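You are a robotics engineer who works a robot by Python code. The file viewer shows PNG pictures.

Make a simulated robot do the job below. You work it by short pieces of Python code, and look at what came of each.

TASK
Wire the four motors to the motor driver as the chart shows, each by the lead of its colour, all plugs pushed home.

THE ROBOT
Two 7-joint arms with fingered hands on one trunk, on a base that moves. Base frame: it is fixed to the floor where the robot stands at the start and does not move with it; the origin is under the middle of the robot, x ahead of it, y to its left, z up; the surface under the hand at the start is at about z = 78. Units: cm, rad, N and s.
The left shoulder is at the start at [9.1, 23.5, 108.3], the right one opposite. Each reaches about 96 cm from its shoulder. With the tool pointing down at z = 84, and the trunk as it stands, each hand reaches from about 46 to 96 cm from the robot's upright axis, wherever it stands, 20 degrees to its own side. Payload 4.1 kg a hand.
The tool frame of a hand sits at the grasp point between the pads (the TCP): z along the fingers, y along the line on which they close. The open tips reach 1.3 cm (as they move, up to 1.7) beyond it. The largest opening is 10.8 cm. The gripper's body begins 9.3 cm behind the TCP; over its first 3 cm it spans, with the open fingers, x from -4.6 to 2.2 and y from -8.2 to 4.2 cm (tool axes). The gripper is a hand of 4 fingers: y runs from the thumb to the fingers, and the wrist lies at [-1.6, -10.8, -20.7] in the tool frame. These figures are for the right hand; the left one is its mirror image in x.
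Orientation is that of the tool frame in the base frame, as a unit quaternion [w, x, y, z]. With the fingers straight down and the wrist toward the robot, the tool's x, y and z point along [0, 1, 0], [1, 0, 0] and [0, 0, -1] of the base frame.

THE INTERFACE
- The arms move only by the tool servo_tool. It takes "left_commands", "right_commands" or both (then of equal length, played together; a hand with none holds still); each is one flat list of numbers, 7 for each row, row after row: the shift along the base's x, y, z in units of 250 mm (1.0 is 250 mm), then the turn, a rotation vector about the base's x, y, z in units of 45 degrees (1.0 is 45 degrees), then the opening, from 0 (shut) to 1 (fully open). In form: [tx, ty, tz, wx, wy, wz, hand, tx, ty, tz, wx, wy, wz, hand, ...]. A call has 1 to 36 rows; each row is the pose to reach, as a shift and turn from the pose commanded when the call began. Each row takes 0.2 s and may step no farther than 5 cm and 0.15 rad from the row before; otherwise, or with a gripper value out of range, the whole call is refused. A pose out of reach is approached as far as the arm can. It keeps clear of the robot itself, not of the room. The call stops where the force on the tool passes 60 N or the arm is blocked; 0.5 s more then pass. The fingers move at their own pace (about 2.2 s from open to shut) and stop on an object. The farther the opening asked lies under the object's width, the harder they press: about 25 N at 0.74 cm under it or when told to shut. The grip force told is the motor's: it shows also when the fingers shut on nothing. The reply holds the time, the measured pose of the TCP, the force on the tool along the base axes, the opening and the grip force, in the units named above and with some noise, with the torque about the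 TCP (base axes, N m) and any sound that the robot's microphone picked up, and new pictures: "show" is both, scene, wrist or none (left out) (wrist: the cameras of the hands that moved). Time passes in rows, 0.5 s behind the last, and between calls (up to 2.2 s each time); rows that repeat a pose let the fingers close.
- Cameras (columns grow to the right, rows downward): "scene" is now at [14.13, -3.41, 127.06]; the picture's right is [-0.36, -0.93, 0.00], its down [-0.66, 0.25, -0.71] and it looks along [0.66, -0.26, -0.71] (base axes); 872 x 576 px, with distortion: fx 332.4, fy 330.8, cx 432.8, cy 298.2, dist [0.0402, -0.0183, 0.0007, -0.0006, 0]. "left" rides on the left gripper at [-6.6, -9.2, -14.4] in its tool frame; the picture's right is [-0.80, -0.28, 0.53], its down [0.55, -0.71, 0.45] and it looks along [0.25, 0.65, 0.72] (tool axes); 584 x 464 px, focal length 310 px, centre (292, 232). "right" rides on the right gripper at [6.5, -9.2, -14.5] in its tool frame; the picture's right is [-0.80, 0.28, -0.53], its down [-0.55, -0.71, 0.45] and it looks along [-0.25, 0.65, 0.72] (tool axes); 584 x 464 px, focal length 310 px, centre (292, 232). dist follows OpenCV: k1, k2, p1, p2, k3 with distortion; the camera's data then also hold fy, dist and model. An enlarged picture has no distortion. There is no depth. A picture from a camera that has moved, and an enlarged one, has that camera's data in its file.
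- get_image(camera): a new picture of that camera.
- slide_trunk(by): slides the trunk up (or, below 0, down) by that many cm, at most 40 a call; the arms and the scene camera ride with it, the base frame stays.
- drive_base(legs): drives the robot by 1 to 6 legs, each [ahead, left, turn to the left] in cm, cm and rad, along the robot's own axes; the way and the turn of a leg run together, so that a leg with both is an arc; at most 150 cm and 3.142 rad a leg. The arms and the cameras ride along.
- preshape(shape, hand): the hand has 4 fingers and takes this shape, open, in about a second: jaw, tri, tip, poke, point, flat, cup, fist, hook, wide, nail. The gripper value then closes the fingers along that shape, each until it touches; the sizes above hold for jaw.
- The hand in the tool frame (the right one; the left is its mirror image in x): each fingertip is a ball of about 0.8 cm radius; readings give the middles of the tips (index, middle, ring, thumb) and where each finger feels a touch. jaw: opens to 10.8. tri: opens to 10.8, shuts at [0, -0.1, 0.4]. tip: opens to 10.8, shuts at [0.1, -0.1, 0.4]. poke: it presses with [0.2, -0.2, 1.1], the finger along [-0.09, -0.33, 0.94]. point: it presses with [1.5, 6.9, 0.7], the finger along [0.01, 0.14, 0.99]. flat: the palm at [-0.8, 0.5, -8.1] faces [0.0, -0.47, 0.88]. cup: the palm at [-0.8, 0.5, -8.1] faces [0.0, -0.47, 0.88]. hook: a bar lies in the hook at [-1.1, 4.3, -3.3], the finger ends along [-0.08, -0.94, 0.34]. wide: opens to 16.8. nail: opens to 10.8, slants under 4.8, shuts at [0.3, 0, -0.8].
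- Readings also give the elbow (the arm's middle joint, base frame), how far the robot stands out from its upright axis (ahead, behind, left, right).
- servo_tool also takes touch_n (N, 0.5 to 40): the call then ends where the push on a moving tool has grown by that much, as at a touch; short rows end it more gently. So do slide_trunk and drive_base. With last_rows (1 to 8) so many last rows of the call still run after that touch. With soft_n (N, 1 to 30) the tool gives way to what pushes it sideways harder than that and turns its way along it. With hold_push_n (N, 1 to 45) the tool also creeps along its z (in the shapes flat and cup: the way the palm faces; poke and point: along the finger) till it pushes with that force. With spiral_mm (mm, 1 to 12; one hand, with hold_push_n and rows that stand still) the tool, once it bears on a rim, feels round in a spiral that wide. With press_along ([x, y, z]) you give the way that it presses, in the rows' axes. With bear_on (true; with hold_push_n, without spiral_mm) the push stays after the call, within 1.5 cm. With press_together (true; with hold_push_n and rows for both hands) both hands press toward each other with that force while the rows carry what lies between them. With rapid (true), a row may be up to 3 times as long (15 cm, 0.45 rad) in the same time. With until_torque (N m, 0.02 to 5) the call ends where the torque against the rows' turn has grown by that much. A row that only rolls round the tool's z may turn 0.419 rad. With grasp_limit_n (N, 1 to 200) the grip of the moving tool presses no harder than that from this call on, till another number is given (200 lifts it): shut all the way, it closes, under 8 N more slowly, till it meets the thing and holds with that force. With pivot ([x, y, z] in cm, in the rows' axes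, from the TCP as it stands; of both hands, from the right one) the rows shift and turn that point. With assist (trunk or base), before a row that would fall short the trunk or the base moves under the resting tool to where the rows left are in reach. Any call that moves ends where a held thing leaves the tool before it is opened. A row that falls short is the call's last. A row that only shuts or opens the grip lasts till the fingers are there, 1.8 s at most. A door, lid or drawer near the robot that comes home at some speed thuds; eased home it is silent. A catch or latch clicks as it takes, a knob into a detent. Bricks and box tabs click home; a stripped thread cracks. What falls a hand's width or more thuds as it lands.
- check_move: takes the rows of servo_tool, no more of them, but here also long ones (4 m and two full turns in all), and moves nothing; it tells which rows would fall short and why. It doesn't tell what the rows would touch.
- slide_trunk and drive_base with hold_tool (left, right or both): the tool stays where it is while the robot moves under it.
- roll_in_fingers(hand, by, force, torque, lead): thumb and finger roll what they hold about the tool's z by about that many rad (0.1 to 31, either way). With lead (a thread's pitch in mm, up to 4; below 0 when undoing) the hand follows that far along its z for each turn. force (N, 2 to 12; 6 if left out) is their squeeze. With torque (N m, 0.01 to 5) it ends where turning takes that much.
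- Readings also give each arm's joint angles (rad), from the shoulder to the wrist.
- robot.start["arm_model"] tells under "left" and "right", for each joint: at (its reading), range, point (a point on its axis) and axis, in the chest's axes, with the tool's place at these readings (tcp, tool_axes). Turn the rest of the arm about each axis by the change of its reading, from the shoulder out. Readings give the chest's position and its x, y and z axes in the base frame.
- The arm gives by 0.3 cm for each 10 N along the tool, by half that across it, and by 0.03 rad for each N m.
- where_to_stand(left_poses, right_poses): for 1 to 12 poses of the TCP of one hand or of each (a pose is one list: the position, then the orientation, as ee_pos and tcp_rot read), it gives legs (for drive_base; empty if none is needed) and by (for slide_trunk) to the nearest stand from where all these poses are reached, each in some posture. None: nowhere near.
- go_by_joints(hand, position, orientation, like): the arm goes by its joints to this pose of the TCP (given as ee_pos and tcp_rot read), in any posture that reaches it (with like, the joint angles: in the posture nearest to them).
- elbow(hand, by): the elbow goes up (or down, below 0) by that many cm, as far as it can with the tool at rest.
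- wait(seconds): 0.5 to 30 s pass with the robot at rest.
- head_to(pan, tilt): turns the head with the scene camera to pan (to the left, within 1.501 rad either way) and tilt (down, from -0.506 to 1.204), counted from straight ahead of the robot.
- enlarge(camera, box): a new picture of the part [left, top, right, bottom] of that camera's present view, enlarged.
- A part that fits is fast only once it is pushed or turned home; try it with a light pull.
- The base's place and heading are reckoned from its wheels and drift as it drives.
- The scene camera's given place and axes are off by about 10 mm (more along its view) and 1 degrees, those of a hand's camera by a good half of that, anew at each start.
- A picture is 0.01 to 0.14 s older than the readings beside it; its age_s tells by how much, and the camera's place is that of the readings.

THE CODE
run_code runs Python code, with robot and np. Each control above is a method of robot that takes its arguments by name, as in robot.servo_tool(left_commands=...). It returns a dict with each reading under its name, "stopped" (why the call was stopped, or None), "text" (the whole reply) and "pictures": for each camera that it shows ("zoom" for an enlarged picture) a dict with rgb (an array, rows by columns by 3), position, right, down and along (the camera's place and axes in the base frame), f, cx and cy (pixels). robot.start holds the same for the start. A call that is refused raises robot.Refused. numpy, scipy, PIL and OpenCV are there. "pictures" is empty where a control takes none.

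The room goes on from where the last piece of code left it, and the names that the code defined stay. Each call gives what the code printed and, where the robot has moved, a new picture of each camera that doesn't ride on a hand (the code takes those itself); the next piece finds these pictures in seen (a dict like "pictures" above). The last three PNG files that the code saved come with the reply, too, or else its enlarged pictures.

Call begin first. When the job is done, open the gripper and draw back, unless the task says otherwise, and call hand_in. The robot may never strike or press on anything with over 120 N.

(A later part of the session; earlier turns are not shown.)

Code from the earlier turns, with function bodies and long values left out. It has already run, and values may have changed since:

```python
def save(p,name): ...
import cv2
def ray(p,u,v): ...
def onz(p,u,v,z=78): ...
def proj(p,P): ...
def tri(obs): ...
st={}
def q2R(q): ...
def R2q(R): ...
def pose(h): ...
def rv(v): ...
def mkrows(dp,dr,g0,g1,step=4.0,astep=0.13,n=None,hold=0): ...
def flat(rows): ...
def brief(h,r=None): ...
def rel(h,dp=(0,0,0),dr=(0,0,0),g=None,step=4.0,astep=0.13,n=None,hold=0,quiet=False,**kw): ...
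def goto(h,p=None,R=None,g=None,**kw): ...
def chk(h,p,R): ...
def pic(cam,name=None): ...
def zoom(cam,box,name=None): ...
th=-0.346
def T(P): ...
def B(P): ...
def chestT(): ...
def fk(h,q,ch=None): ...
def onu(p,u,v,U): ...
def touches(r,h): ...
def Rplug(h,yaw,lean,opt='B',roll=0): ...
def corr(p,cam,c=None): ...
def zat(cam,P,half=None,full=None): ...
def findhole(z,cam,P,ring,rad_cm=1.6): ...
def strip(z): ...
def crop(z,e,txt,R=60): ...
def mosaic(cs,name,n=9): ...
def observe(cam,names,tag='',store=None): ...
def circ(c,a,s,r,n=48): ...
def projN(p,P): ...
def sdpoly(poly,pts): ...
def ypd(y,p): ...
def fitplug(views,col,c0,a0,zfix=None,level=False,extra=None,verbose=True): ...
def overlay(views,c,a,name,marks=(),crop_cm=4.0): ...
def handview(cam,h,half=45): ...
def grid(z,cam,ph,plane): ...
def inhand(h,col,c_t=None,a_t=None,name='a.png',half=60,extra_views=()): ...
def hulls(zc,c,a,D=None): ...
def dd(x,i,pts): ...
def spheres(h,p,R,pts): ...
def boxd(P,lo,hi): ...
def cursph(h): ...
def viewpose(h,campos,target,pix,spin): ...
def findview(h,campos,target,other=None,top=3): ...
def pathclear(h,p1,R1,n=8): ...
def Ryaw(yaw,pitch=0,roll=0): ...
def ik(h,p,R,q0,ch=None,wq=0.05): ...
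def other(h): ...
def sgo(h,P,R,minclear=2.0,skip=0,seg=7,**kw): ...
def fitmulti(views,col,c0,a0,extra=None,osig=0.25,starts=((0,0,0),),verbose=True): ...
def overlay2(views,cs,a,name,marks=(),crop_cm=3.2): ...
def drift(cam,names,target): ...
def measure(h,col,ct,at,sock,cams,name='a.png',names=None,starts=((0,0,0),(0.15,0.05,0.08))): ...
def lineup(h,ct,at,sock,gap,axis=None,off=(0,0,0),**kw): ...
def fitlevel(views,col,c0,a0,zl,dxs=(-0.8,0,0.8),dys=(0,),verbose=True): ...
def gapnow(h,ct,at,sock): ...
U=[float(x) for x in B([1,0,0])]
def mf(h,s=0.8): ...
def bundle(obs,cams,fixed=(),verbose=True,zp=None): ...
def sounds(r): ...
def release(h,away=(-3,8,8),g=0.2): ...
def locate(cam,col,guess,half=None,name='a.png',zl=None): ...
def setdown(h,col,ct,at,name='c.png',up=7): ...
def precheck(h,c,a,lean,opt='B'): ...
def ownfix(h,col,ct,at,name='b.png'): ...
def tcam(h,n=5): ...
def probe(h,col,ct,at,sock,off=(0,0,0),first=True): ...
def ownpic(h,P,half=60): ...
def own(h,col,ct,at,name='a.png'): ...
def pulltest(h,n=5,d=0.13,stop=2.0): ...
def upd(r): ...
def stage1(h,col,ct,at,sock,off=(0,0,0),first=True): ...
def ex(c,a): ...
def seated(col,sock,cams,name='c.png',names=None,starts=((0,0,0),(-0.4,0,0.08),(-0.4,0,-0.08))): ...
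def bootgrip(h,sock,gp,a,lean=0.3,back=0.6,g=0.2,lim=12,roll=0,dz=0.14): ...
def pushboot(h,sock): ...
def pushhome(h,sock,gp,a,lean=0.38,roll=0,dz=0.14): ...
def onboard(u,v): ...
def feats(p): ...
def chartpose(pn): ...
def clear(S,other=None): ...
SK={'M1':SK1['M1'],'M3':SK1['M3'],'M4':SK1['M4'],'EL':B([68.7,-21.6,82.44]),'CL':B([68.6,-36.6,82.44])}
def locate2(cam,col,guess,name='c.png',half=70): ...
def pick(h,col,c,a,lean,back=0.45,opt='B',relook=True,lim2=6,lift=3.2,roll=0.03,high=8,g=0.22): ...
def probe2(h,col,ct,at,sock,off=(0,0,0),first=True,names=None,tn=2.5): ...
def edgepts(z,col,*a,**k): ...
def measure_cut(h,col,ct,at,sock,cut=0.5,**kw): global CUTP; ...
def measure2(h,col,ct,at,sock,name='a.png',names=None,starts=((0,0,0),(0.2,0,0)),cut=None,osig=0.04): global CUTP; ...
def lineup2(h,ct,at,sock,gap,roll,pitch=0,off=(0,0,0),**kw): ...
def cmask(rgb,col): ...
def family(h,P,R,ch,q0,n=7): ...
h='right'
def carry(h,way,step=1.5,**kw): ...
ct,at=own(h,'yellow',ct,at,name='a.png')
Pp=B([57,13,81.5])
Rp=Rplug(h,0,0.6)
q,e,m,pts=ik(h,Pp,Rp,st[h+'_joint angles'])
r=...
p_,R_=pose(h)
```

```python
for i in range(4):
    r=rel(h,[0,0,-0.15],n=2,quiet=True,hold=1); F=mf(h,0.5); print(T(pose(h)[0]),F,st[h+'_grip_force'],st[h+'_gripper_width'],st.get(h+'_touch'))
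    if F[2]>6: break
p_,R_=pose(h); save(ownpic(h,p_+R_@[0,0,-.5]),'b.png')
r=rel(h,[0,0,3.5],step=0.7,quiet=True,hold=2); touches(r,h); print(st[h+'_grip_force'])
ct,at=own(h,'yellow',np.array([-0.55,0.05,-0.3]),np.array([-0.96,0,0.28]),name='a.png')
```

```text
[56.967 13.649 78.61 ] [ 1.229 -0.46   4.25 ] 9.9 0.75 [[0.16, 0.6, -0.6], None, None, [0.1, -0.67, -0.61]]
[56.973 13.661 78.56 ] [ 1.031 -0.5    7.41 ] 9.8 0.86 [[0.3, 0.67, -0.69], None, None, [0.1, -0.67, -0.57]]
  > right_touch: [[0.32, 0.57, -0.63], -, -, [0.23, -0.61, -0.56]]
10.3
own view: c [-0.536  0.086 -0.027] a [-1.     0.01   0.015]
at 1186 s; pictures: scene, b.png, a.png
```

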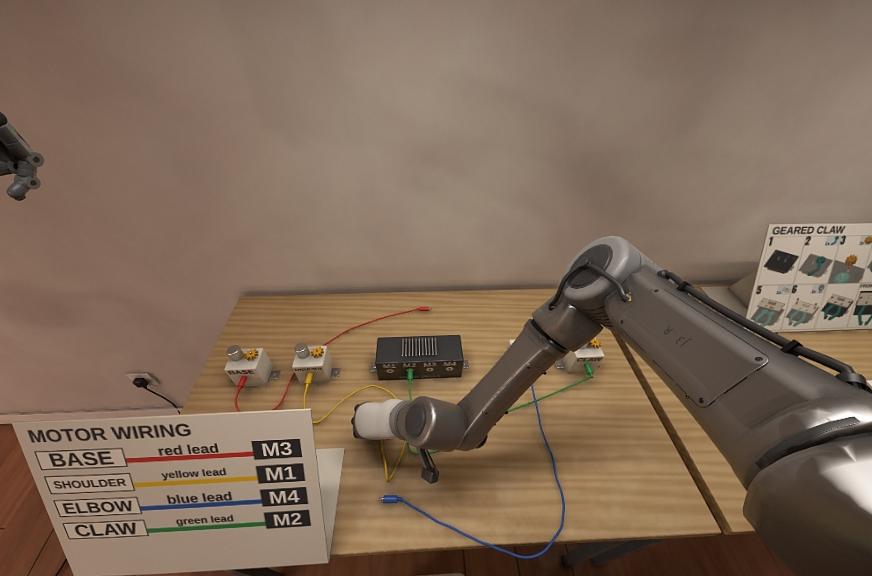

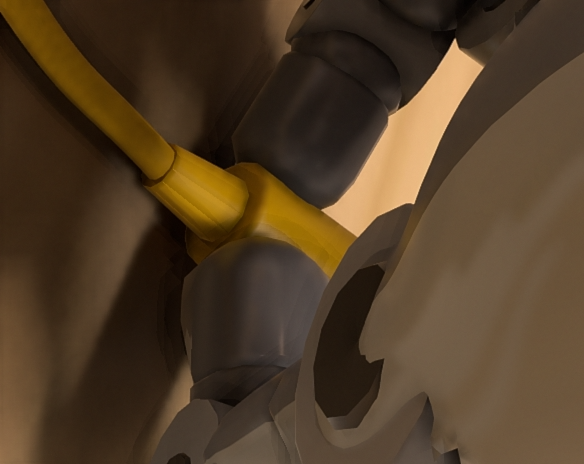

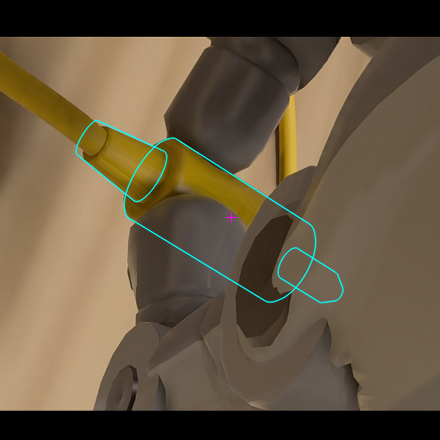

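```python
r=goto(h,B([57.5,13.5,81.5]),Rplug(h,0,0.03),step=1,astep=0.07,quiet=True); touches(r,h)
c,a=setdown(h,'yellow',ct,at)
save(pic('right'),'b.png')
```

```text
> right_touch: [[0.34, 0.66, -0.45], -, -, [0.21, -0.62, -0.55]]
[57.316 13.625 78.39 ] True
plug [57.46  13.314 78.7  ] yaw 0.184 pitch -0.000 score [173.] offs []
at 1196 s; pictures: scene, c.png, b.png
```

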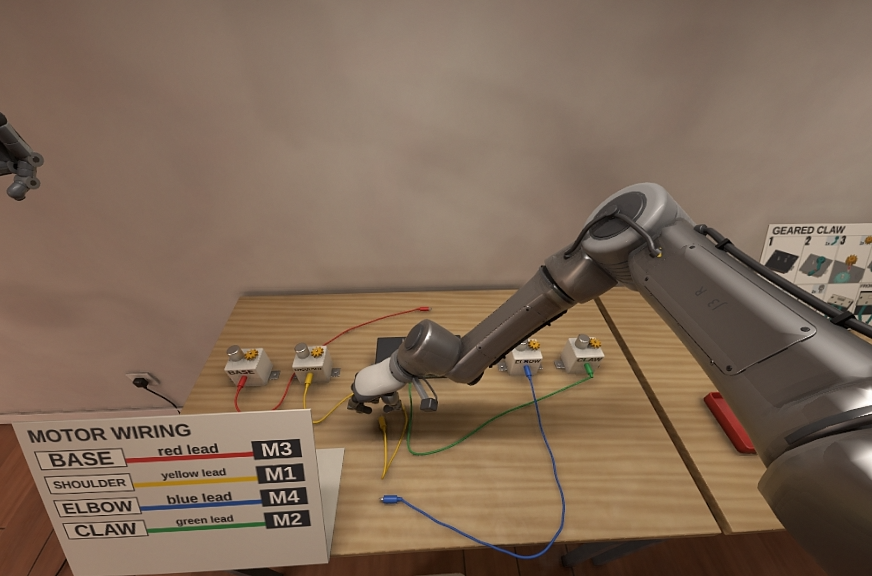

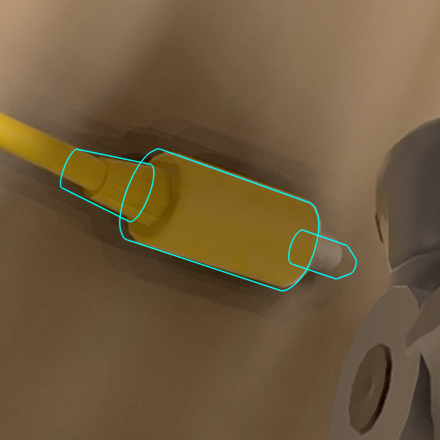

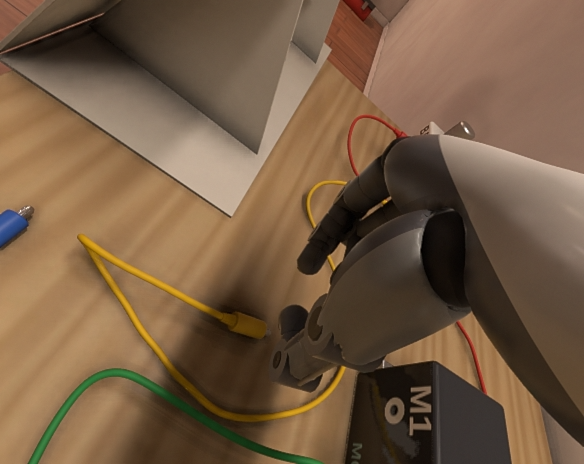

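```python
r=rel(h,B([-2,-3,2]),quiet=True,hold=3)
VV=[(h,zat(h,c,half=70)),('scene',zat('scene',c))]
a0=a*np.cos(0.3)+[0,0,-np.sin(0.3)]
cs,a3=fitmulti(VV,'yellow',c+[0,0,0.35],a0,starts=((0,0,0),(0,0,0.15),(0,0,-0.15)),osig=0.06); overlay2(VV,cs,a3,'c.png')
```

```text
plug [57.462 13.08  78.9  ] yaw 0.289 pitch -0.266 score [258. 110.] offs [-0.1  -0.03]
at 1197 s; pictures: scene, c.png
```

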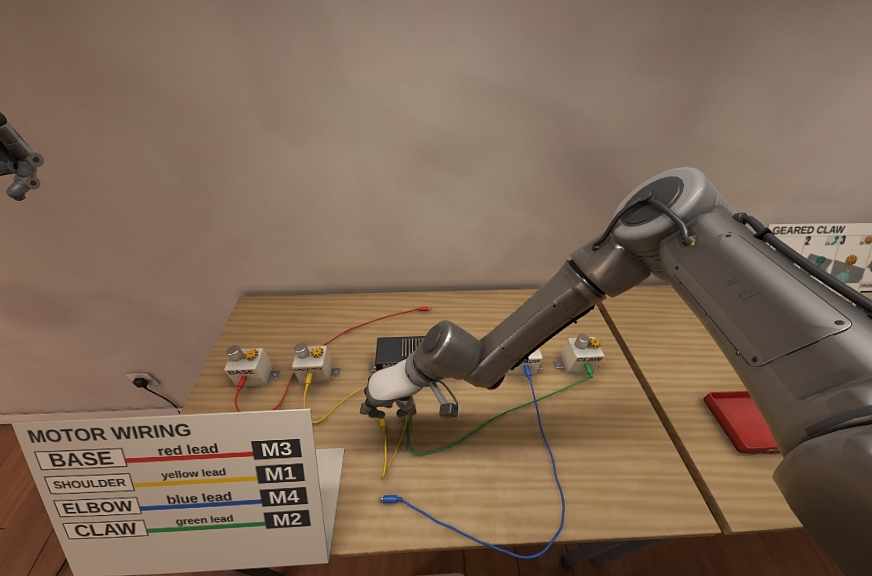

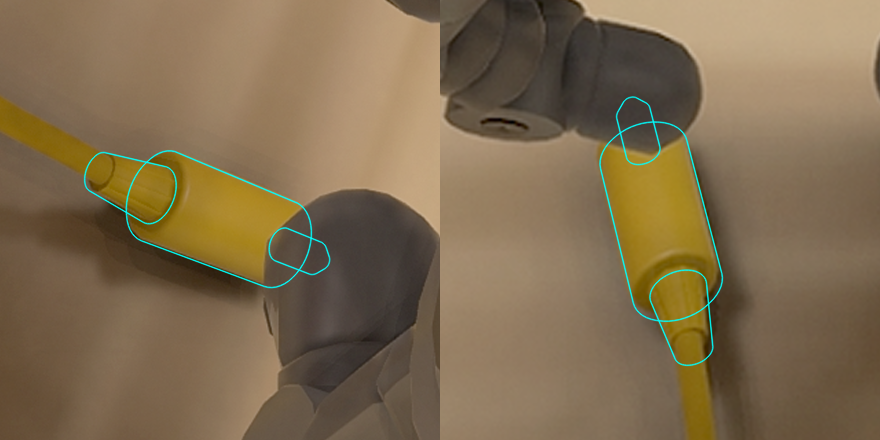

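```python
r=rel(h,B([3.5,0,0]),quiet=True,hold=1)
r=upd(robot.slide_trunk(by=-12,hold_tool='right')); print(r['stopped'],T(chestT()[0]),T(st['right_elbow']),st['right_joint angles'])
upd(robot.wait(seconds=0.5))
VV=[(h,zat(h,c,half=70)),('scene',zat('scene',c))]
cs,a3=fitmulti(VV,'yellow',cs[0],a3,starts=((0,0,0),(0,0,-0.1),(0.2,0,-0.15)),osig=0.06); overlay2(VV,cs,a3,'c.png')
```

```text
None [  9.806   4.439 120.64 ] [ 55.894 -25.687 130.45 ] [1.761, 0.606, -2.225, 1.904, -0.023, -0.007, 1.552]
plug [57.554 13.129 79.123] yaw 0.295 pitch -0.271 score [354. 131.] offs [-0.01  0.03]
at 1201 s; pictures: scene, c.png
```

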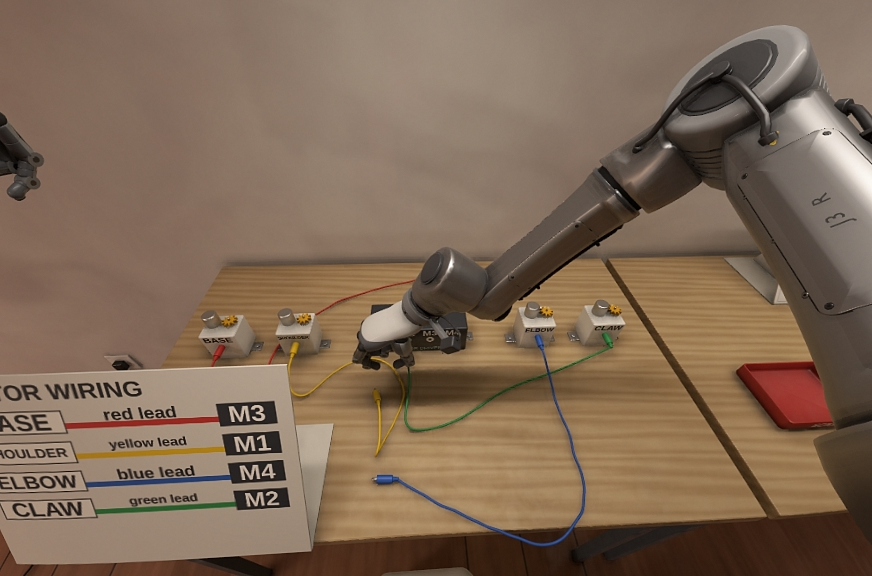

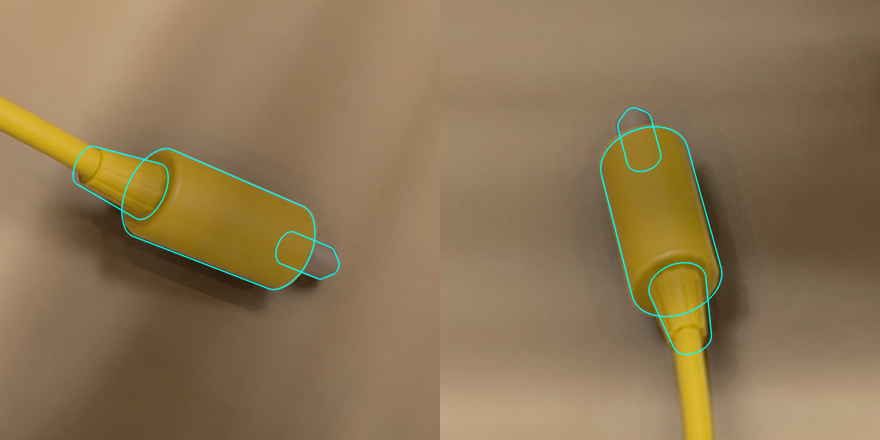

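```python
r=upd(robot.elbow(hand=h,by=-10)); print(T(st['right_elbow']),st['right_joint angles'])
def airgrip(h,c,a,lean,back,g=0.22,lim=6,lim2=10,zt=-0.55):
    Rp=Rplug(h,np.arctan2(a[1],a[0])-th,lean); Q=c-back*a; P=Q-Rp@np.array([0.25 if h=='right' else -0.25,0.03,zt])
    print('target',T(P))
    goto(h,P+[0,0,4],Rp,g=g,quiet=True,step=1.5,astep=0.08)
    r=goto(h,P,Rp,touch_n=3,step=0.5,quiet=True); touches(r,h)
    if r['stopped']: print('stopped',T(pose(h)[0])); return None
    goto(h,P,Rp,quiet=True,hold=2); print('err',T(pose(h)[0]-P))
    p_,R_=pose(h); save(ownpic(h,Q),'b.png')
    r=rel(h,g=0.0,n=10,grasp_limit_n=lim); touches(r,h)
    r=rel(h,[0,0,3.2],step=0.8,quiet=True); touches(r,h)
    r=rel(h,g=0.0,n=2,grasp_limit_n=lim2); touches(r,h)
    return Rp.T@(c-P),Rp.T@a
cy,ay=cs[0],a3
out=airgrip(h,cy,ay,0.2,0.7); print(out)
if out is not None: ct,at=own(h,'yellow',*out)
```

```text
[ 55.084 -32.346 121.19 ] [1.44, 0.709, -1.731, 2.089, 1.082, -0.52, 0.305]
target [57.256 13.007 78.821]
err [ 0.156  0.058 -0.081]
right: p=[58.43 -7.17 78.75] q=[ 0.1    0.027  0.995 -0.004] F=[-0.3 -0.8 -0.3] T=[ 0.02 -0.02  0.02] w=0.86 gf=6.2
  > right_touch: [[0.3, 0.57, -0.57], -, -, [0.14, -0.66, -0.72]]
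  > right_touch: [[0.36, 0.77, -0.59], -, -, [0.23, -0.57, -0.75]]
right: p=[58.43 -7.15 81.98] q=[ 0.1    0.027  0.995 -0.004] F=[ 0.1 -0.5 -0.2] T=[-0.02  0.03  0.  ] w=0.7 gf=10.5
  > right_touch: [[0.34, 0.6, -0.65], -, -, [0.1, -0.56, -0.62]]
(array([-0.374,  0.03 , -0.232]), array([-0.891,  0.   ,  0.454]))
own view: c [-0.497  0.054  0.023] a [-0.906  0.039  0.422]
at 1212 s; pictures: scene, b.png, a.png
```

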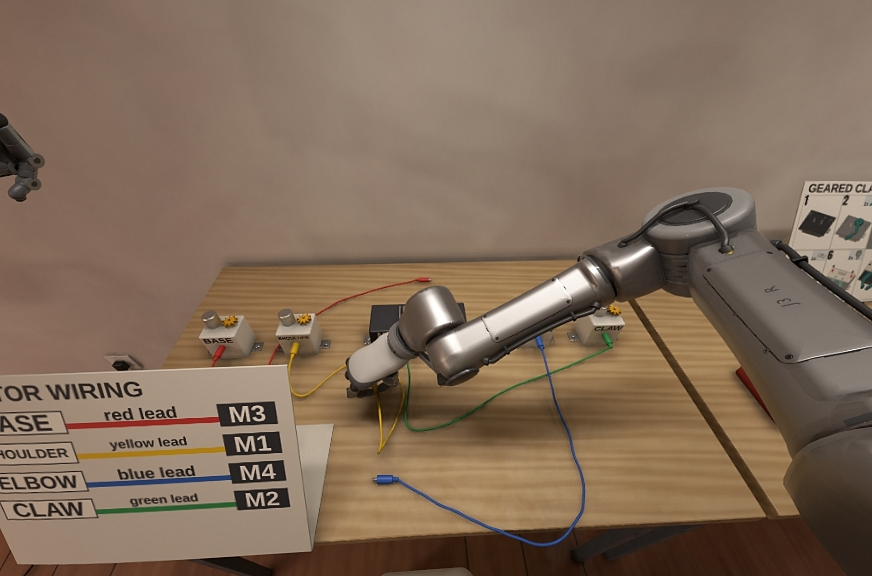

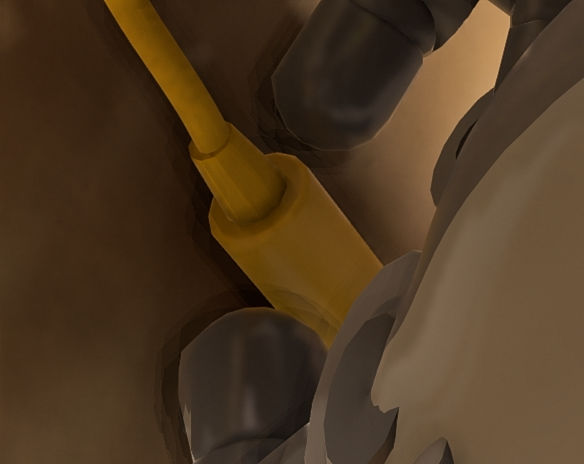

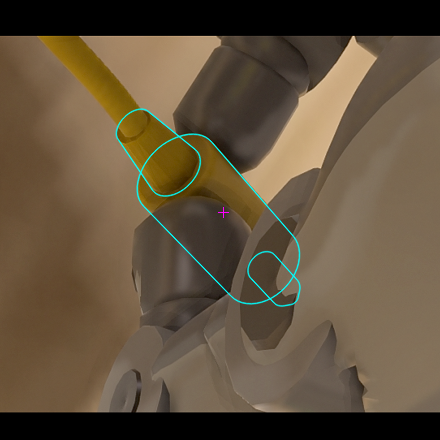

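```python
r=goto(h,B([61.5,11.7,83]),Rplug(h,0,0.1),step=0.8,astep=0.06,quiet=True,hold=3); touches(r,h)
ct,at=measure2(h,'yellow',ct,at,'M1',names=['M3','M4'],starts=((0,0,0),(0.15,0,0),(-0.15,0,0)))
print(st[h+'_grip_force'],T(st['right_elbow']))
```

```text
> right_touch: [[0.24, 0.56, -0.54], -, -, [0.21, -0.61, -0.57]]
scene  []
plug [61.665 11.682 83.312] yaw 0.014 pitch -0.326 score [95. 96.] offs [ 0.09 -0.  ]
in tool [-0.094 -0.173 -0.518] [-0.91   0.013  0.415]  tip-socket [-5.067 -0.091  0.337] axis [ 0.947  0.014 -0.321]
10.2 [ 54.828 -31.311 116.3  ]
at 1214 s; pictures: scene, a.png
```

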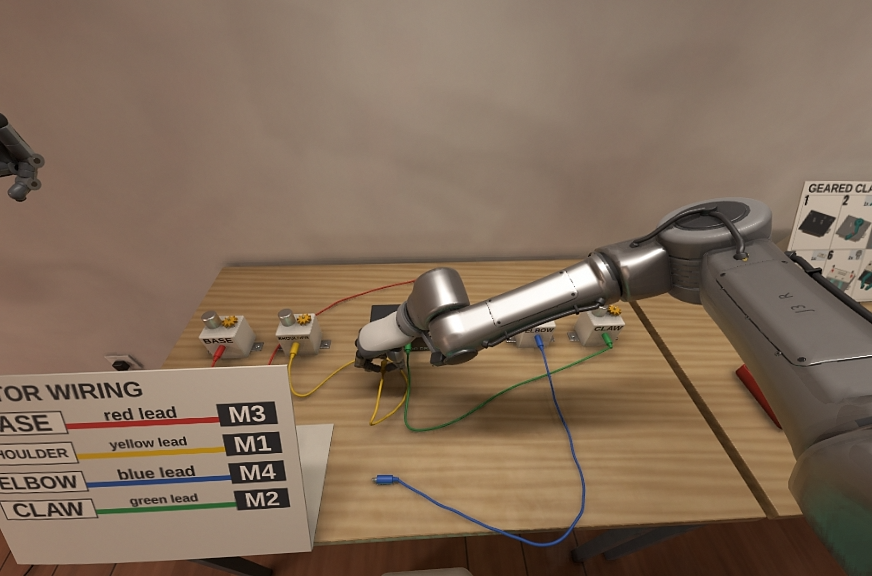

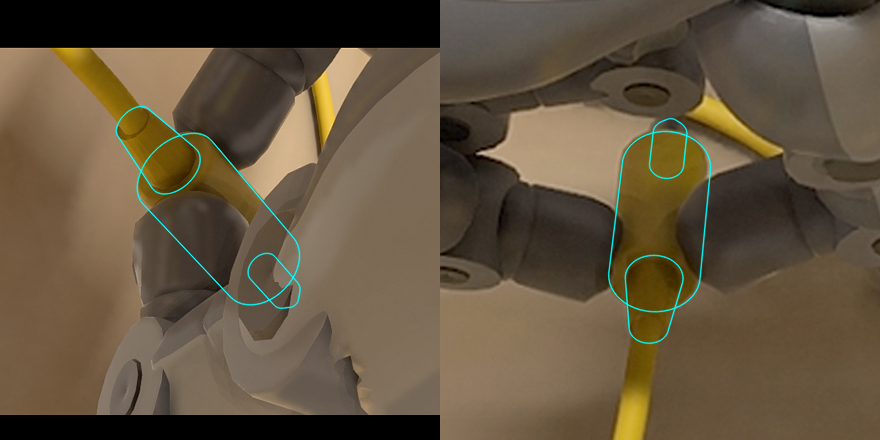

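```python
r=goto(h,B([57.5,12.5,82.5]),Rplug(h,0,0.05),step=0.8,astep=0.06,quiet=True,hold=3); touches(r,h)
tmp=[]; observe('scene',['M1','M3','M4'],'',tmp); observe('right',['M1','M3','M4'],'',tmp)
for cam,n,z,e,tag in tmp:
    o,d=ray(corr(z,cam),*e); t=(82.38-o[2])/d[2]; print(cam,n,T(o+t*d),T(SK[n]))
ct,at=measure2(h,'yellow',np.array([-0.25,-0.03,-0.28]),at,'M1',names=['M1','M3','M4'],starts=((0,0,0),(0.15,0,0),(-0.15,0,0)))
save(pic('right'),'b.png')
```

```text
> right_touch: [[0.2, 0.57, -0.53], -, -, [0.19, -0.56, -0.58]]
scene  []
right  ['M1']
right M1 [68.669 11.819 82.38 ] [68.797 11.705 82.38 ]
scene  []
plug [57.612 12.414 82.814] yaw 0.012 pitch -0.355 score [103. 105.] offs [ 0.03 -0.06]
in tool [-0.226 -0.022 -0.394] [-0.918  0.013  0.397]  tip-socket [-9.058  0.702 -0.294] axis [ 0.937  0.011 -0.348]
at 1217 s; pictures: scene, a.png, b.png
```

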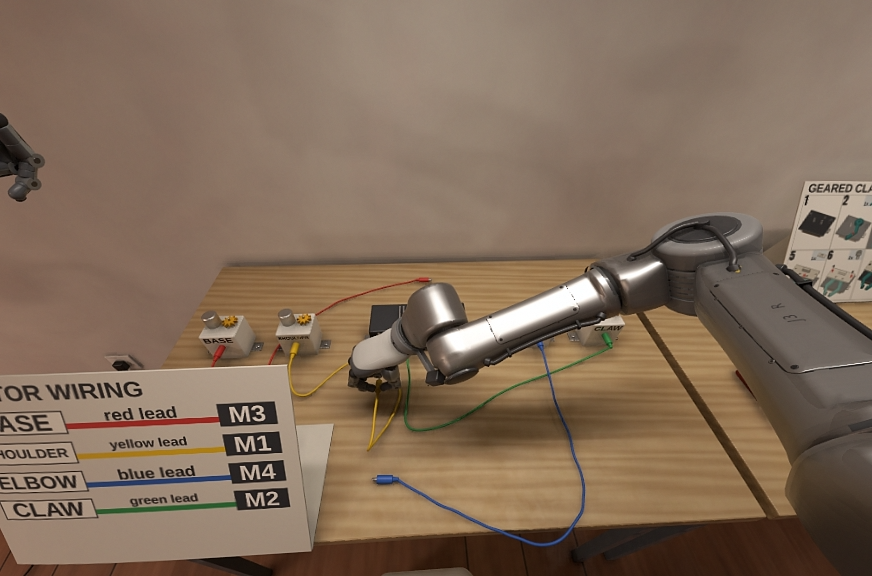

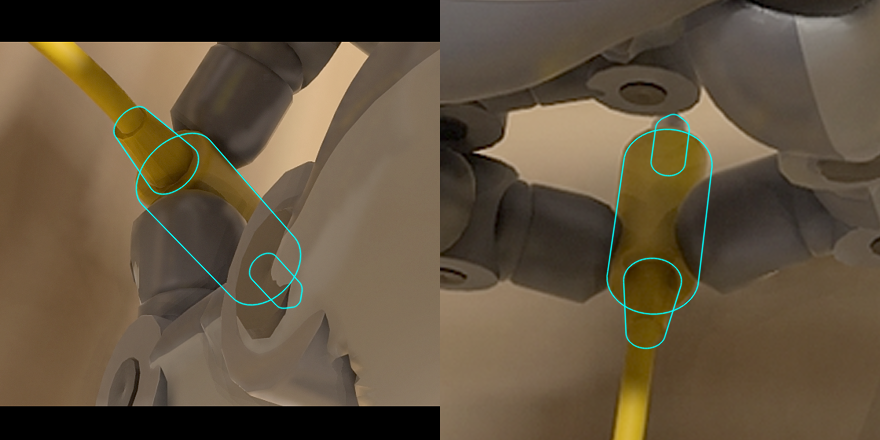

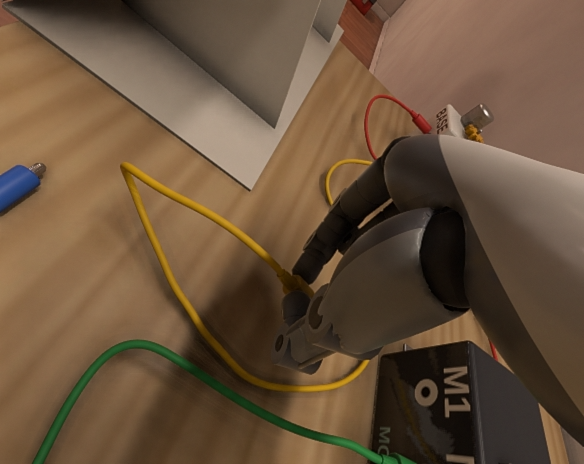

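```python
OB=list(tmp)
for P,R in [([57.5,12.5,82.5],Rplug(h,0,0.05)),([58.5,13.5,84],Rplug(h,0,0.2,roll=-0.05)),([58.5,14,83],Rplug(h,0,0.4,roll=-0.12))]:
    goto(h,B(P),R,step=0.8,astep=0.06,quiet=True,hold=3)
    for k in range(2):
        tmp=[]; observe('right',['M1'],'',tmp)
        for cam,n,z,e,tag in tmp:
            o,d=ray(corr(z,cam),*e); t=(82.38-o[2])/d[2]; print(cam,n,T(o+t*d),T(d).round(2))
        OB+=tmp
touches({'text':''},h) if False else None
print(st.get(h+'_touch'),st[h+'_grip_force'])
C,Pn,r_=bundle(OB,[],zp=82.38)
tmp=[]; observe('scene',['M1','M3','M4'],'',tmp)
for cam,n,z,e,tag in tmp:
    o,d=ray(corr(z,cam),*e); t=(82.38-o[2])/d[2]; print(cam,n,T(o+t*d),T(SK[n]))
save(pic('right'),'b.png')
```

```text
right  ['M1']
right M1 [68.748 11.791 82.38 ] [ 0.76  0.32 -0.57]
right  ['M1']
right M1 [68.748 11.791 82.38 ] [ 0.76  0.32 -0.57]
right  ['M1']
right M1 [68.977 11.811 82.38 ] [ 0.77  0.26 -0.58]
right  ['M1']
right M1 [68.977 11.811 82.38 ] [ 0.77  0.26 -0.58]
right  ['M1']
right M1 [68.639 11.673 82.38 ] [ 0.86  0.2  -0.47]
right  ['M1']
right M1 [68.639 11.673 82.38 ] [ 0.86  0.2  -0.47]
[[0.28, 0.64, -0.58], None, None, [0.32, -0.59, -0.53]] 10.1
rms cm 0.072 max 0.148
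M1 [68.728 11.739 82.389]
scene  ['M4']
scene M4 [68.782 -2.711 82.38 ] [68.79  -2.724 82.38 ]
at 1221 s; pictures: scene, b.png
```

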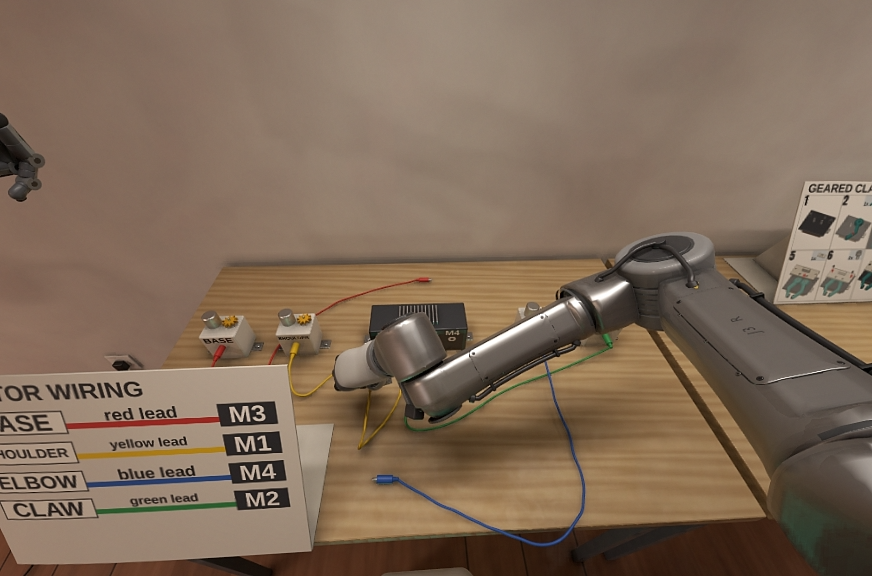

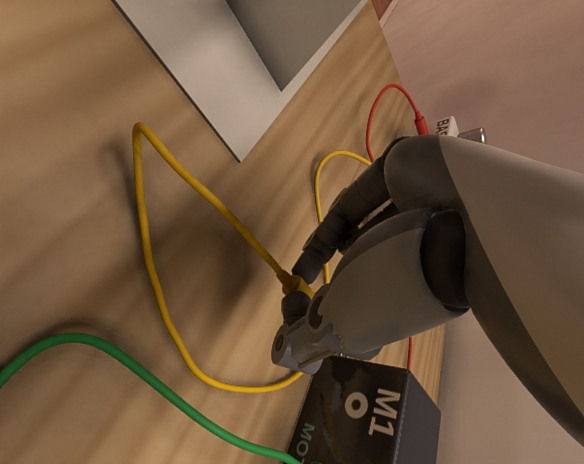

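```python
SK['M1']=B([68.77,11.72,82.385])
ct=np.array([-0.2,-0.03,-0.37]); at=np.array([-0.915,0.013,0.405]); at/=np.linalg.norm(at)
r=lineup2(h,ct,at,'M1',3.0,-0.12)
r=lineup2(h,ct,at,'M1',0.7,-0.12,step=0.3)
upd(robot.wait(seconds=0.5)); gapnow(h,ct,at,'M1')
c_,a_=own(h,'yellow',ct,at)
save(zat('scene',SK['M1']-B([2,0,0]),half=50),'b.png'); save(pic('right'),'c.png')
```

```text
> right_touch: [[0.27, 0.6, -0.61], -, -, [0.24, -0.61, -0.58]]
  > right_touch: [[0.32, 0.55, -0.62], -, -, [0.24, -0.6, -0.59]]
tip-socket [-0.737  0.066 -0.072] F [ 0.113  0.572 -0.4  ]
own view: c [-0.463 -0.002 -0.051] a [-0.92   0.032  0.391]
at 1231 s; pictures: scene, a.png, b.png, c.png
```

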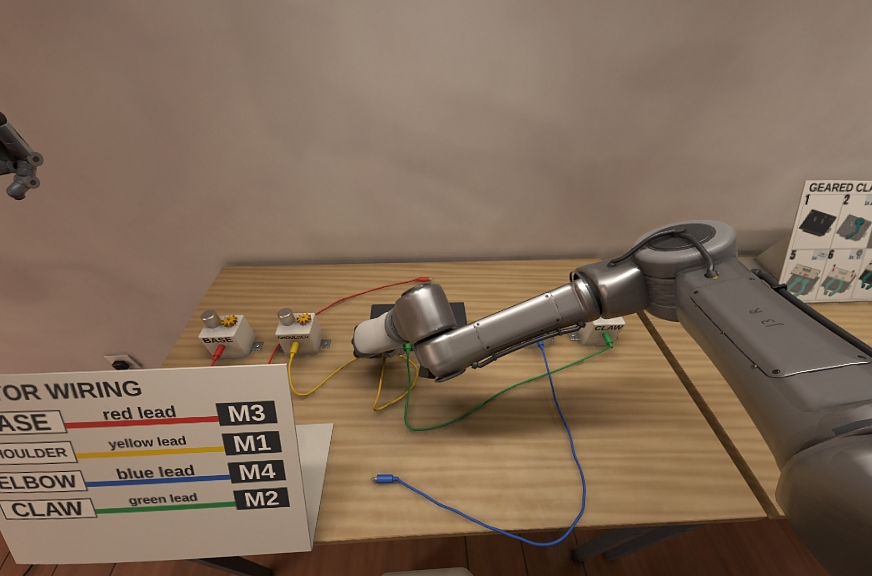

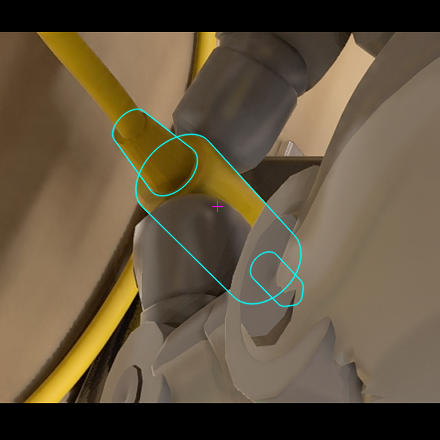

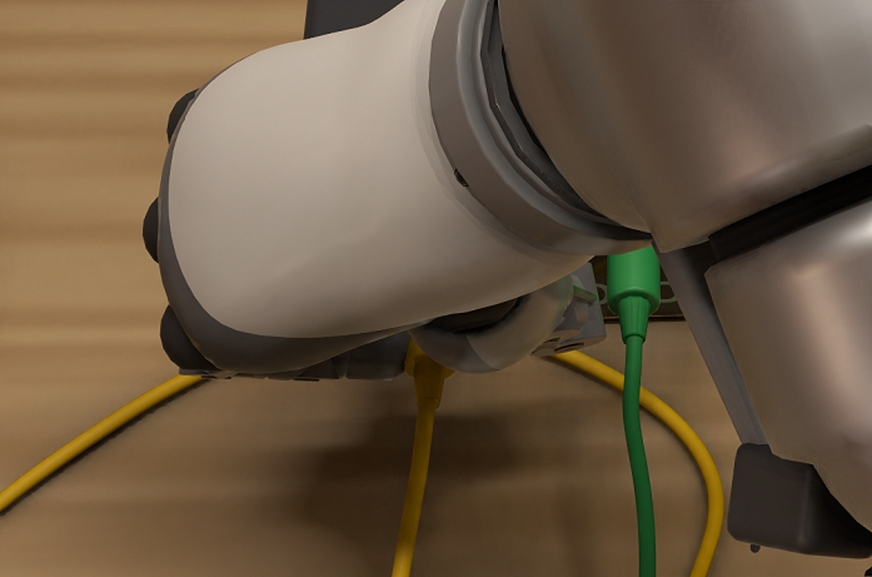

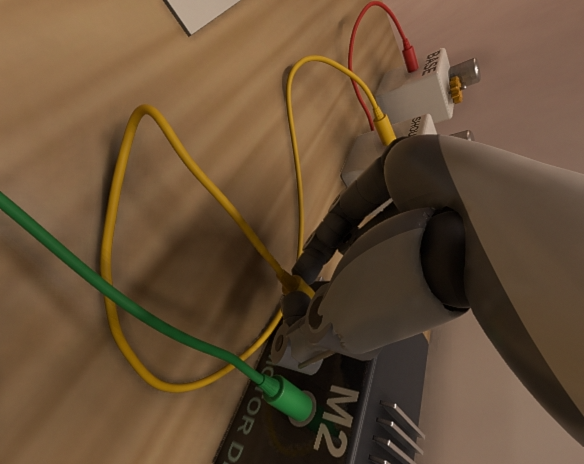

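```python
ct=np.array([-0.33,-0.02,-0.21]); at=np.array([-0.917,0.022,0.398]); at/=np.linalg.norm(at)
r=lineup2(h,ct,at,'M1',0.5,-0.12,step=0.3)
upd(robot.wait(seconds=0.5)); gapnow(h,ct,at,'M1')
r=rel(h,B([1.2,0,0]),step=0.08,touch_n=3.0,quiet=True); sounds(r); print('stopped' if r['stopped'] else 'no touch',st.get(h+'_touch'),st[h+'_grip_force']); print(mf(h)); gapnow(h,ct,at,'M1')
c_,a_=own(h,'yellow',ct,at)
save(zat('scene',SK['M1']-B([2,0,0]),half=50),'b.png')
```

```text
> right_touch: [[0.24, 0.58, -0.59], -, -, [0.2, -0.61, -0.6]]
tip-socket [-0.404  0.079  0.004] F [ 0.17 -0.47 -0.2 ]
  text: ["stopped in row 12 (right hand): the force on the tool changed by as much as was asked; the commanded pose now lies on the row's line, as far along as the tool got"]
stopped [[0.31, 0.57, -0.62], None, None, [0.07, -0.64, -0.61]] 10.0
[-0.582 -1.156  0.39 ]
tip-socket [0.195 0.035 0.164] F [ 0.535 -1.189  0.6  ]
own view: c [-0.202 -0.017 -0.183] a [-0.942  0.021  0.334]
at 1237 s; pictures: scene, a.png, b.png
```

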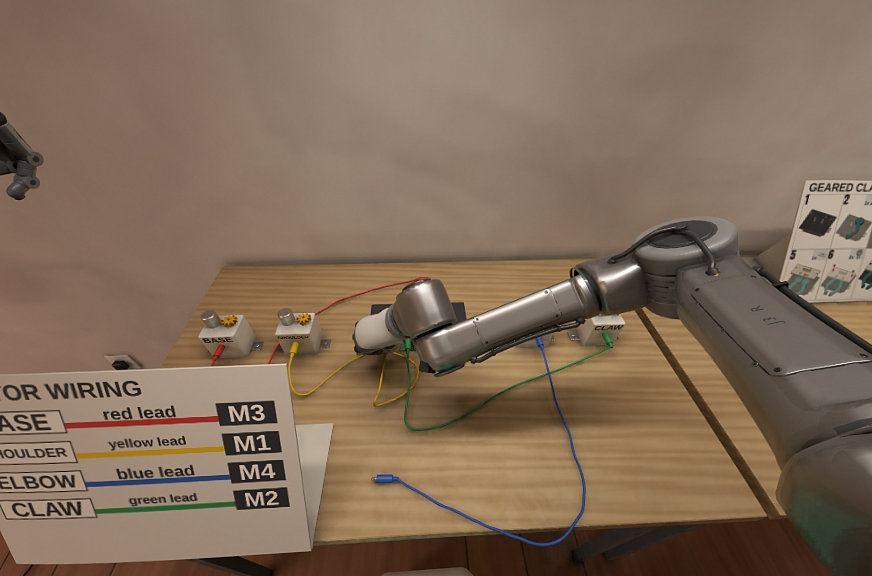

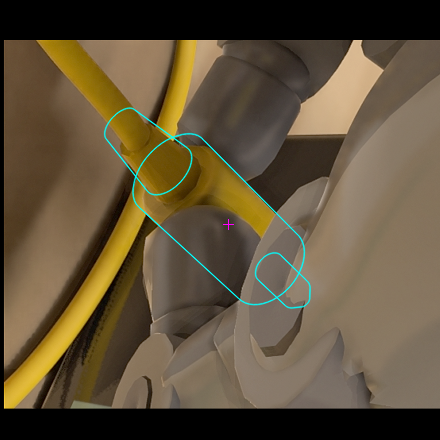

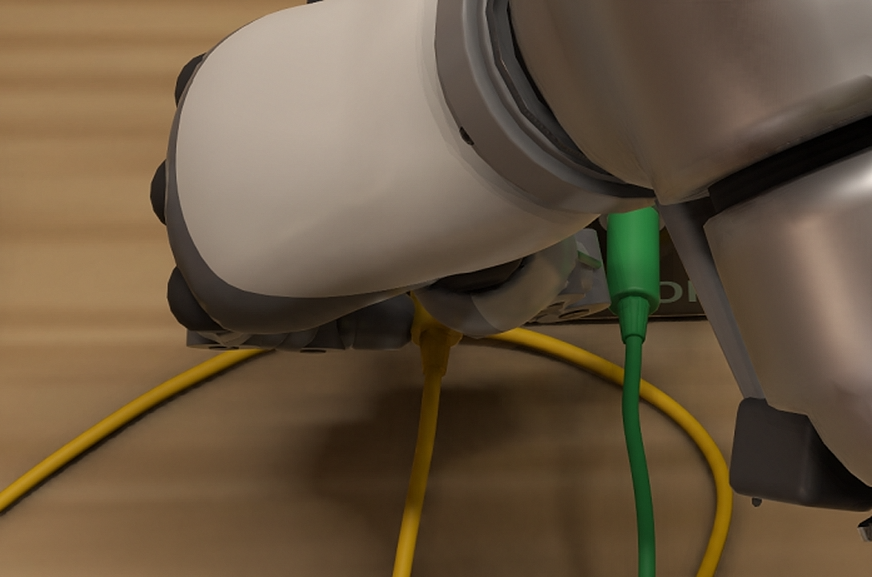

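```python
r=rel(h,B([0,-0.05,-0.03]),n=1,hold=1,quiet=True)
for i in range(4):
    r=rel(h,B([0.15,0,0]),n=2,quiet=True,hold=1); sounds(r); F=mf(h); g=gapnow(h,ct,at,'M1'); print('  mean',F,st.get(h+'_touch'),st[h+'_grip_force'])
    if F[0]<-5: break
c_,a_=own(h,'yellow',ct,at)
save(zat('scene',SK['M1']-B([2,0,0]),half=50),'b.png')
```

```text
text: []
tip-socket [0.388 0.035 0.044] F [-2.344 -1.164  0.6  ]
  mean [-2.653 -1.073  0.16 ] [[0.38, 0.58, -0.53], None, None, [0.07, -0.56, -0.6]] 10.2
  text: []
tip-socket [ 0.405 -0.012  0.064] F [-4.452 -0.329 -0.2  ]
  mean [-4.084 -1.175 -0.06 ] [[0.4, 0.62, -0.59], None, None, [0.02, -0.58, -0.62]] 9.5
  text: []
tip-socket [ 0.506 -0.114  0.058] F [-4.907 -1.131  0.1  ]
  mean [-4.978 -0.965  0.21 ] [[0.38, 0.59, -0.62], None, None, [0.21, -0.6, -0.63]] 10.1
  text: []
tip-socket [ 0.58  -0.023  0.148] F [-6.801 -0.007  0.4  ]
  mean [-7.108 -0.628  0.56 ] [[0.31, 0.6, -0.63], None, None, [0.09, -0.57, -0.53]] 10.4
own view: c [-0.022 -0.018 -0.224] a [-0.94   0.016  0.342]
at 1246 s; pictures: scene, a.png, b.png
```

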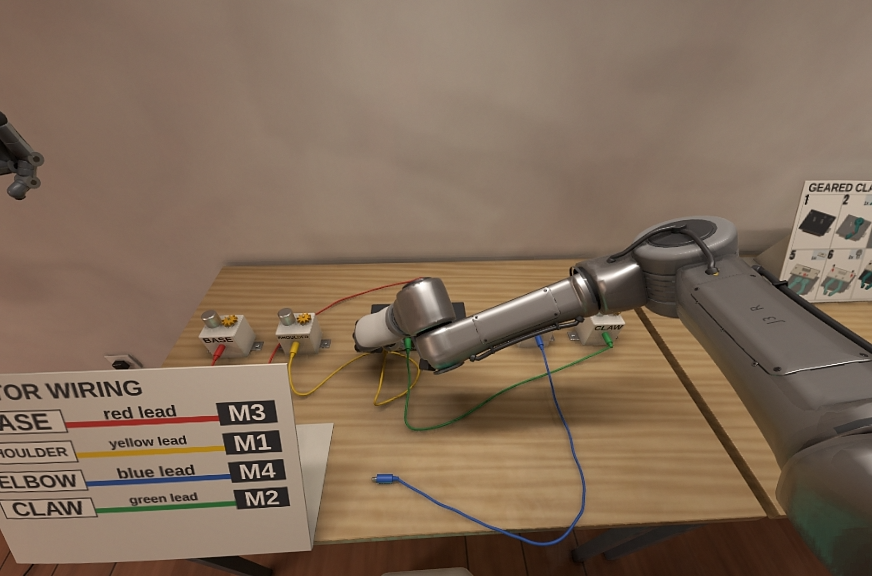

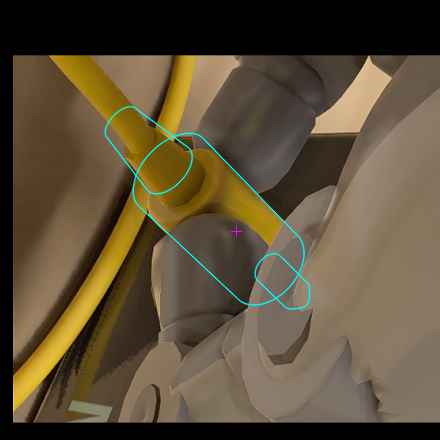

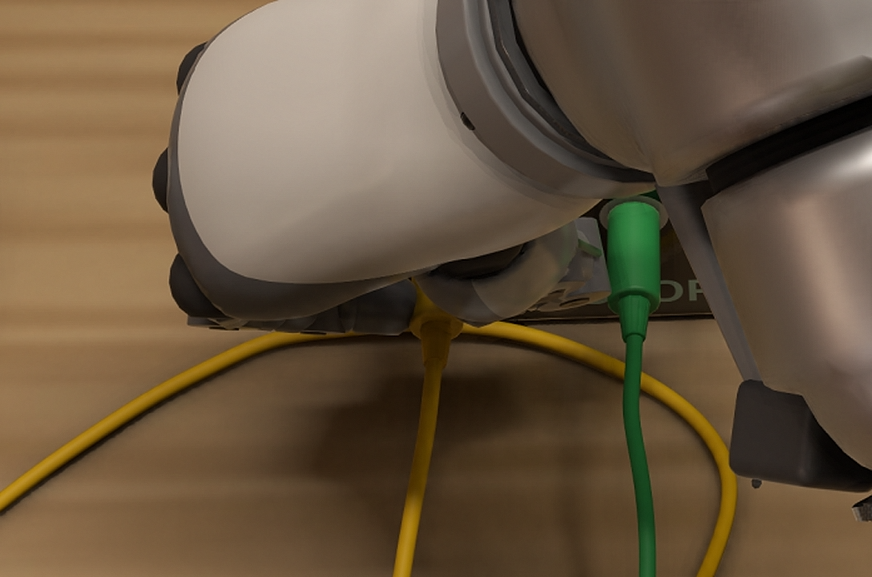

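```python
r=rel(h,B([-0.25,0,0]),n=2,quiet=True,hold=1); print(mf(h))
from PIL import Image
Pm=SK['M1']+B([-3.3,-2.4,0])
zs=zat('scene',Pm,half=26); zr=zat(h,Pm,half=95)
def bright(z,name,gam=0.7):
    im=(255*(z['rgb']/255.)**gam).astype(np.uint8); Image.fromarray(im).save(name)
bright(zs,'a.png'); 
im=cv2.resize((255*(zr['rgb']/255.)**0.7).astype(np.uint8),None,fx=1.6,fy=1.6,interpolation=cv2.INTER_CUBIC); Image.fromarray(im).save('b.png')
```

```text
[-2.997 -0.209 -0.59 ]
at 1248 s; pictures: scene, a.png, b.png
```

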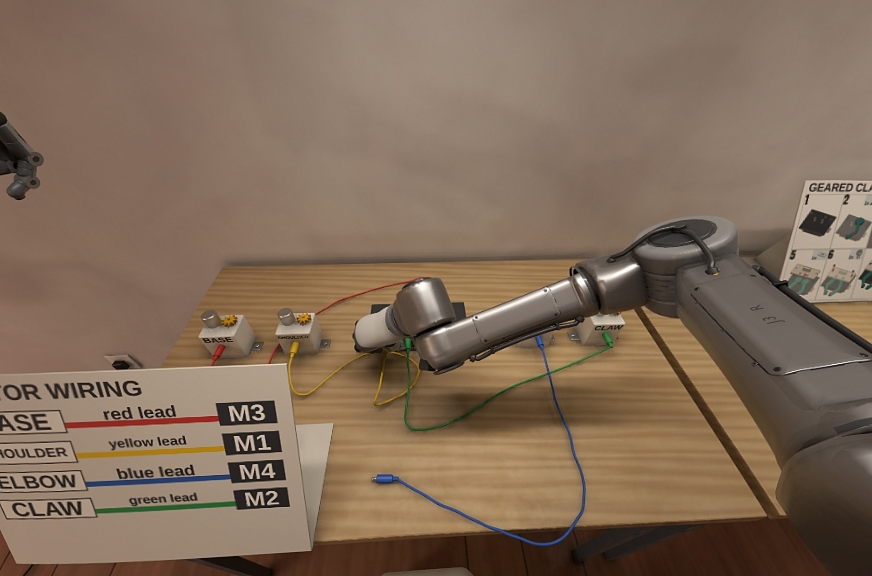

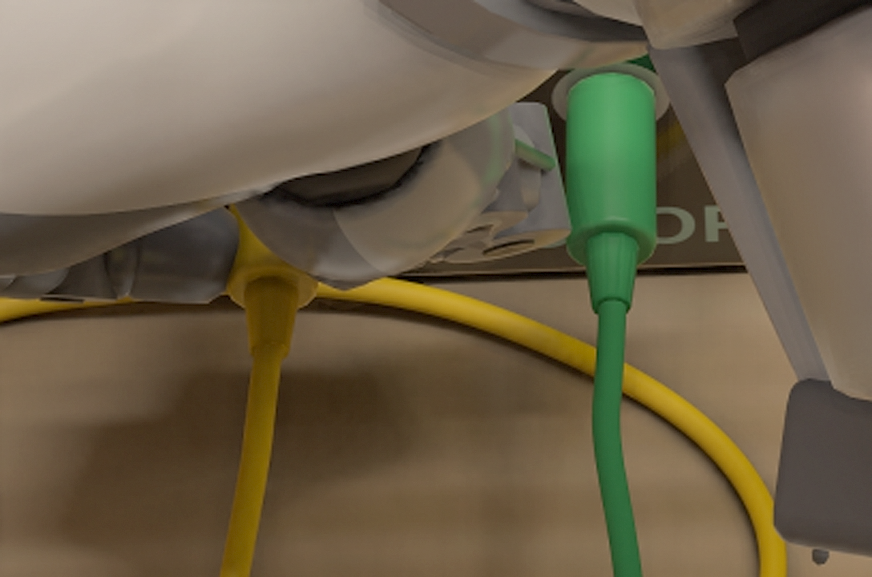

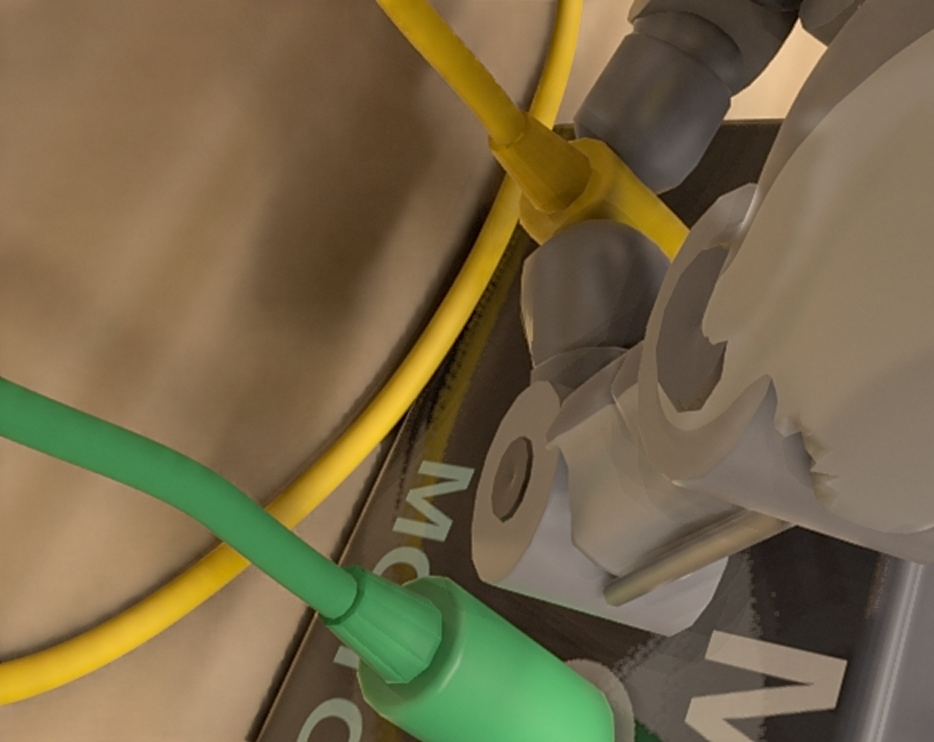

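```python
def tri2(views,px):
    A=np.zeros((3,3));b=np.zeros(3);L=[]
    for (cam,z),e in zip(views,px):
        o,d=ray(corr(z,cam),*e); M=np.eye(3)-np.outer(d,d); A+=M;b+=M@o;L.append((o,M))
    X=np.linalg.solve(A,b); return T(X),round(max(np.linalg.norm(M@(X-o)) for o,M in L),3)
V=[('scene',zs),(h,zr)]
for n,p1,p2 in [('y rear',(273,283),(562,187)),('y sleeve',(268,350),(508,128)),('g rear',(612,243),(408,645)),('g sleeve',(612,302),(340,595))]:
    print(n,tri2(V,[p1,np.array(p2)/1.6]))
print(T(pose(h)[0]),T(SK['M1']))
```

```text
y rear (array([65.714, 11.644, 82.34 ]), np.float64(0.011))
y sleeve (array([64.602, 11.646, 82.353]), np.float64(0.011))
g rear (array([66.048,  6.863, 82.567]), np.float64(0.01))
g sleeve (array([65.017,  6.868, 82.582]), np.float64(0.026))
[66.821 11.673 82.19 ] [68.77  11.72  82.385]
at 1248 s; pictures: none, as the robot has not moved
```

```python
r=rel(h,B([0,0.03,0.08]),n=1,hold=1,quiet=True); p0=T(pose(h)[0]); snap=False
for F,n in ((9,7),(12,6),(14,6)):
    r=rel(h,n=n,hold_push_n=F,press_along=U,quiet=True); sounds(r); tc=st.get(h+'_touch'); d=T(pose(h)[0])-p0
    print(F,'moved',d,'F',T(st[h+'_ft_force']),st[h+'_gripper_width'],st[h+'_grip_force'],tc)
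    if 'snap' in r['text'] or 'click' in r['text']: snap=True; break
    if r['stopped'] or not(tc and tc[0] and tc[3]) or tc[1] or tc[2] or d[0]>0.8: break
zs=zat('scene',Pm,half=26); zr=zat(h,Pm,half=95); bright(zs,'a.png')
im=cv2.resize((255*(zr['rgb']/255.)**0.7).astype(np.uint8),None,fx=1.6,fy=1.6,interpolation=cv2.INTER_CUBIC); Image.fromarray(im).save('b.png')
```

```text
text: []
9 moved [ 0.068 -0.071 -0.05 ] F [-8.75  -0.497 -0.6  ] 0.79 10.2 [[0.21, 0.59, -0.67], None, None, [0.05, -0.63, -0.43]]
  text: []
12 moved [ 0.559 -0.075 -0.01 ] F [-9.375 -0.828  0.9  ] 0.72 10.0 [[0.07, 0.59, -0.44], None, None, [-0.16, -0.6, -0.3]]
  text: []
14 moved [ 1.019 -0.026  0.22 ] F [-7.327 -1.791  2.2  ] 0.67 10.1 [[-0.06, 0.58, -0.3], None, None, [-0.33, -0.58, -0.19]]
at 1254 s; pictures: scene, a.png, b.png
```

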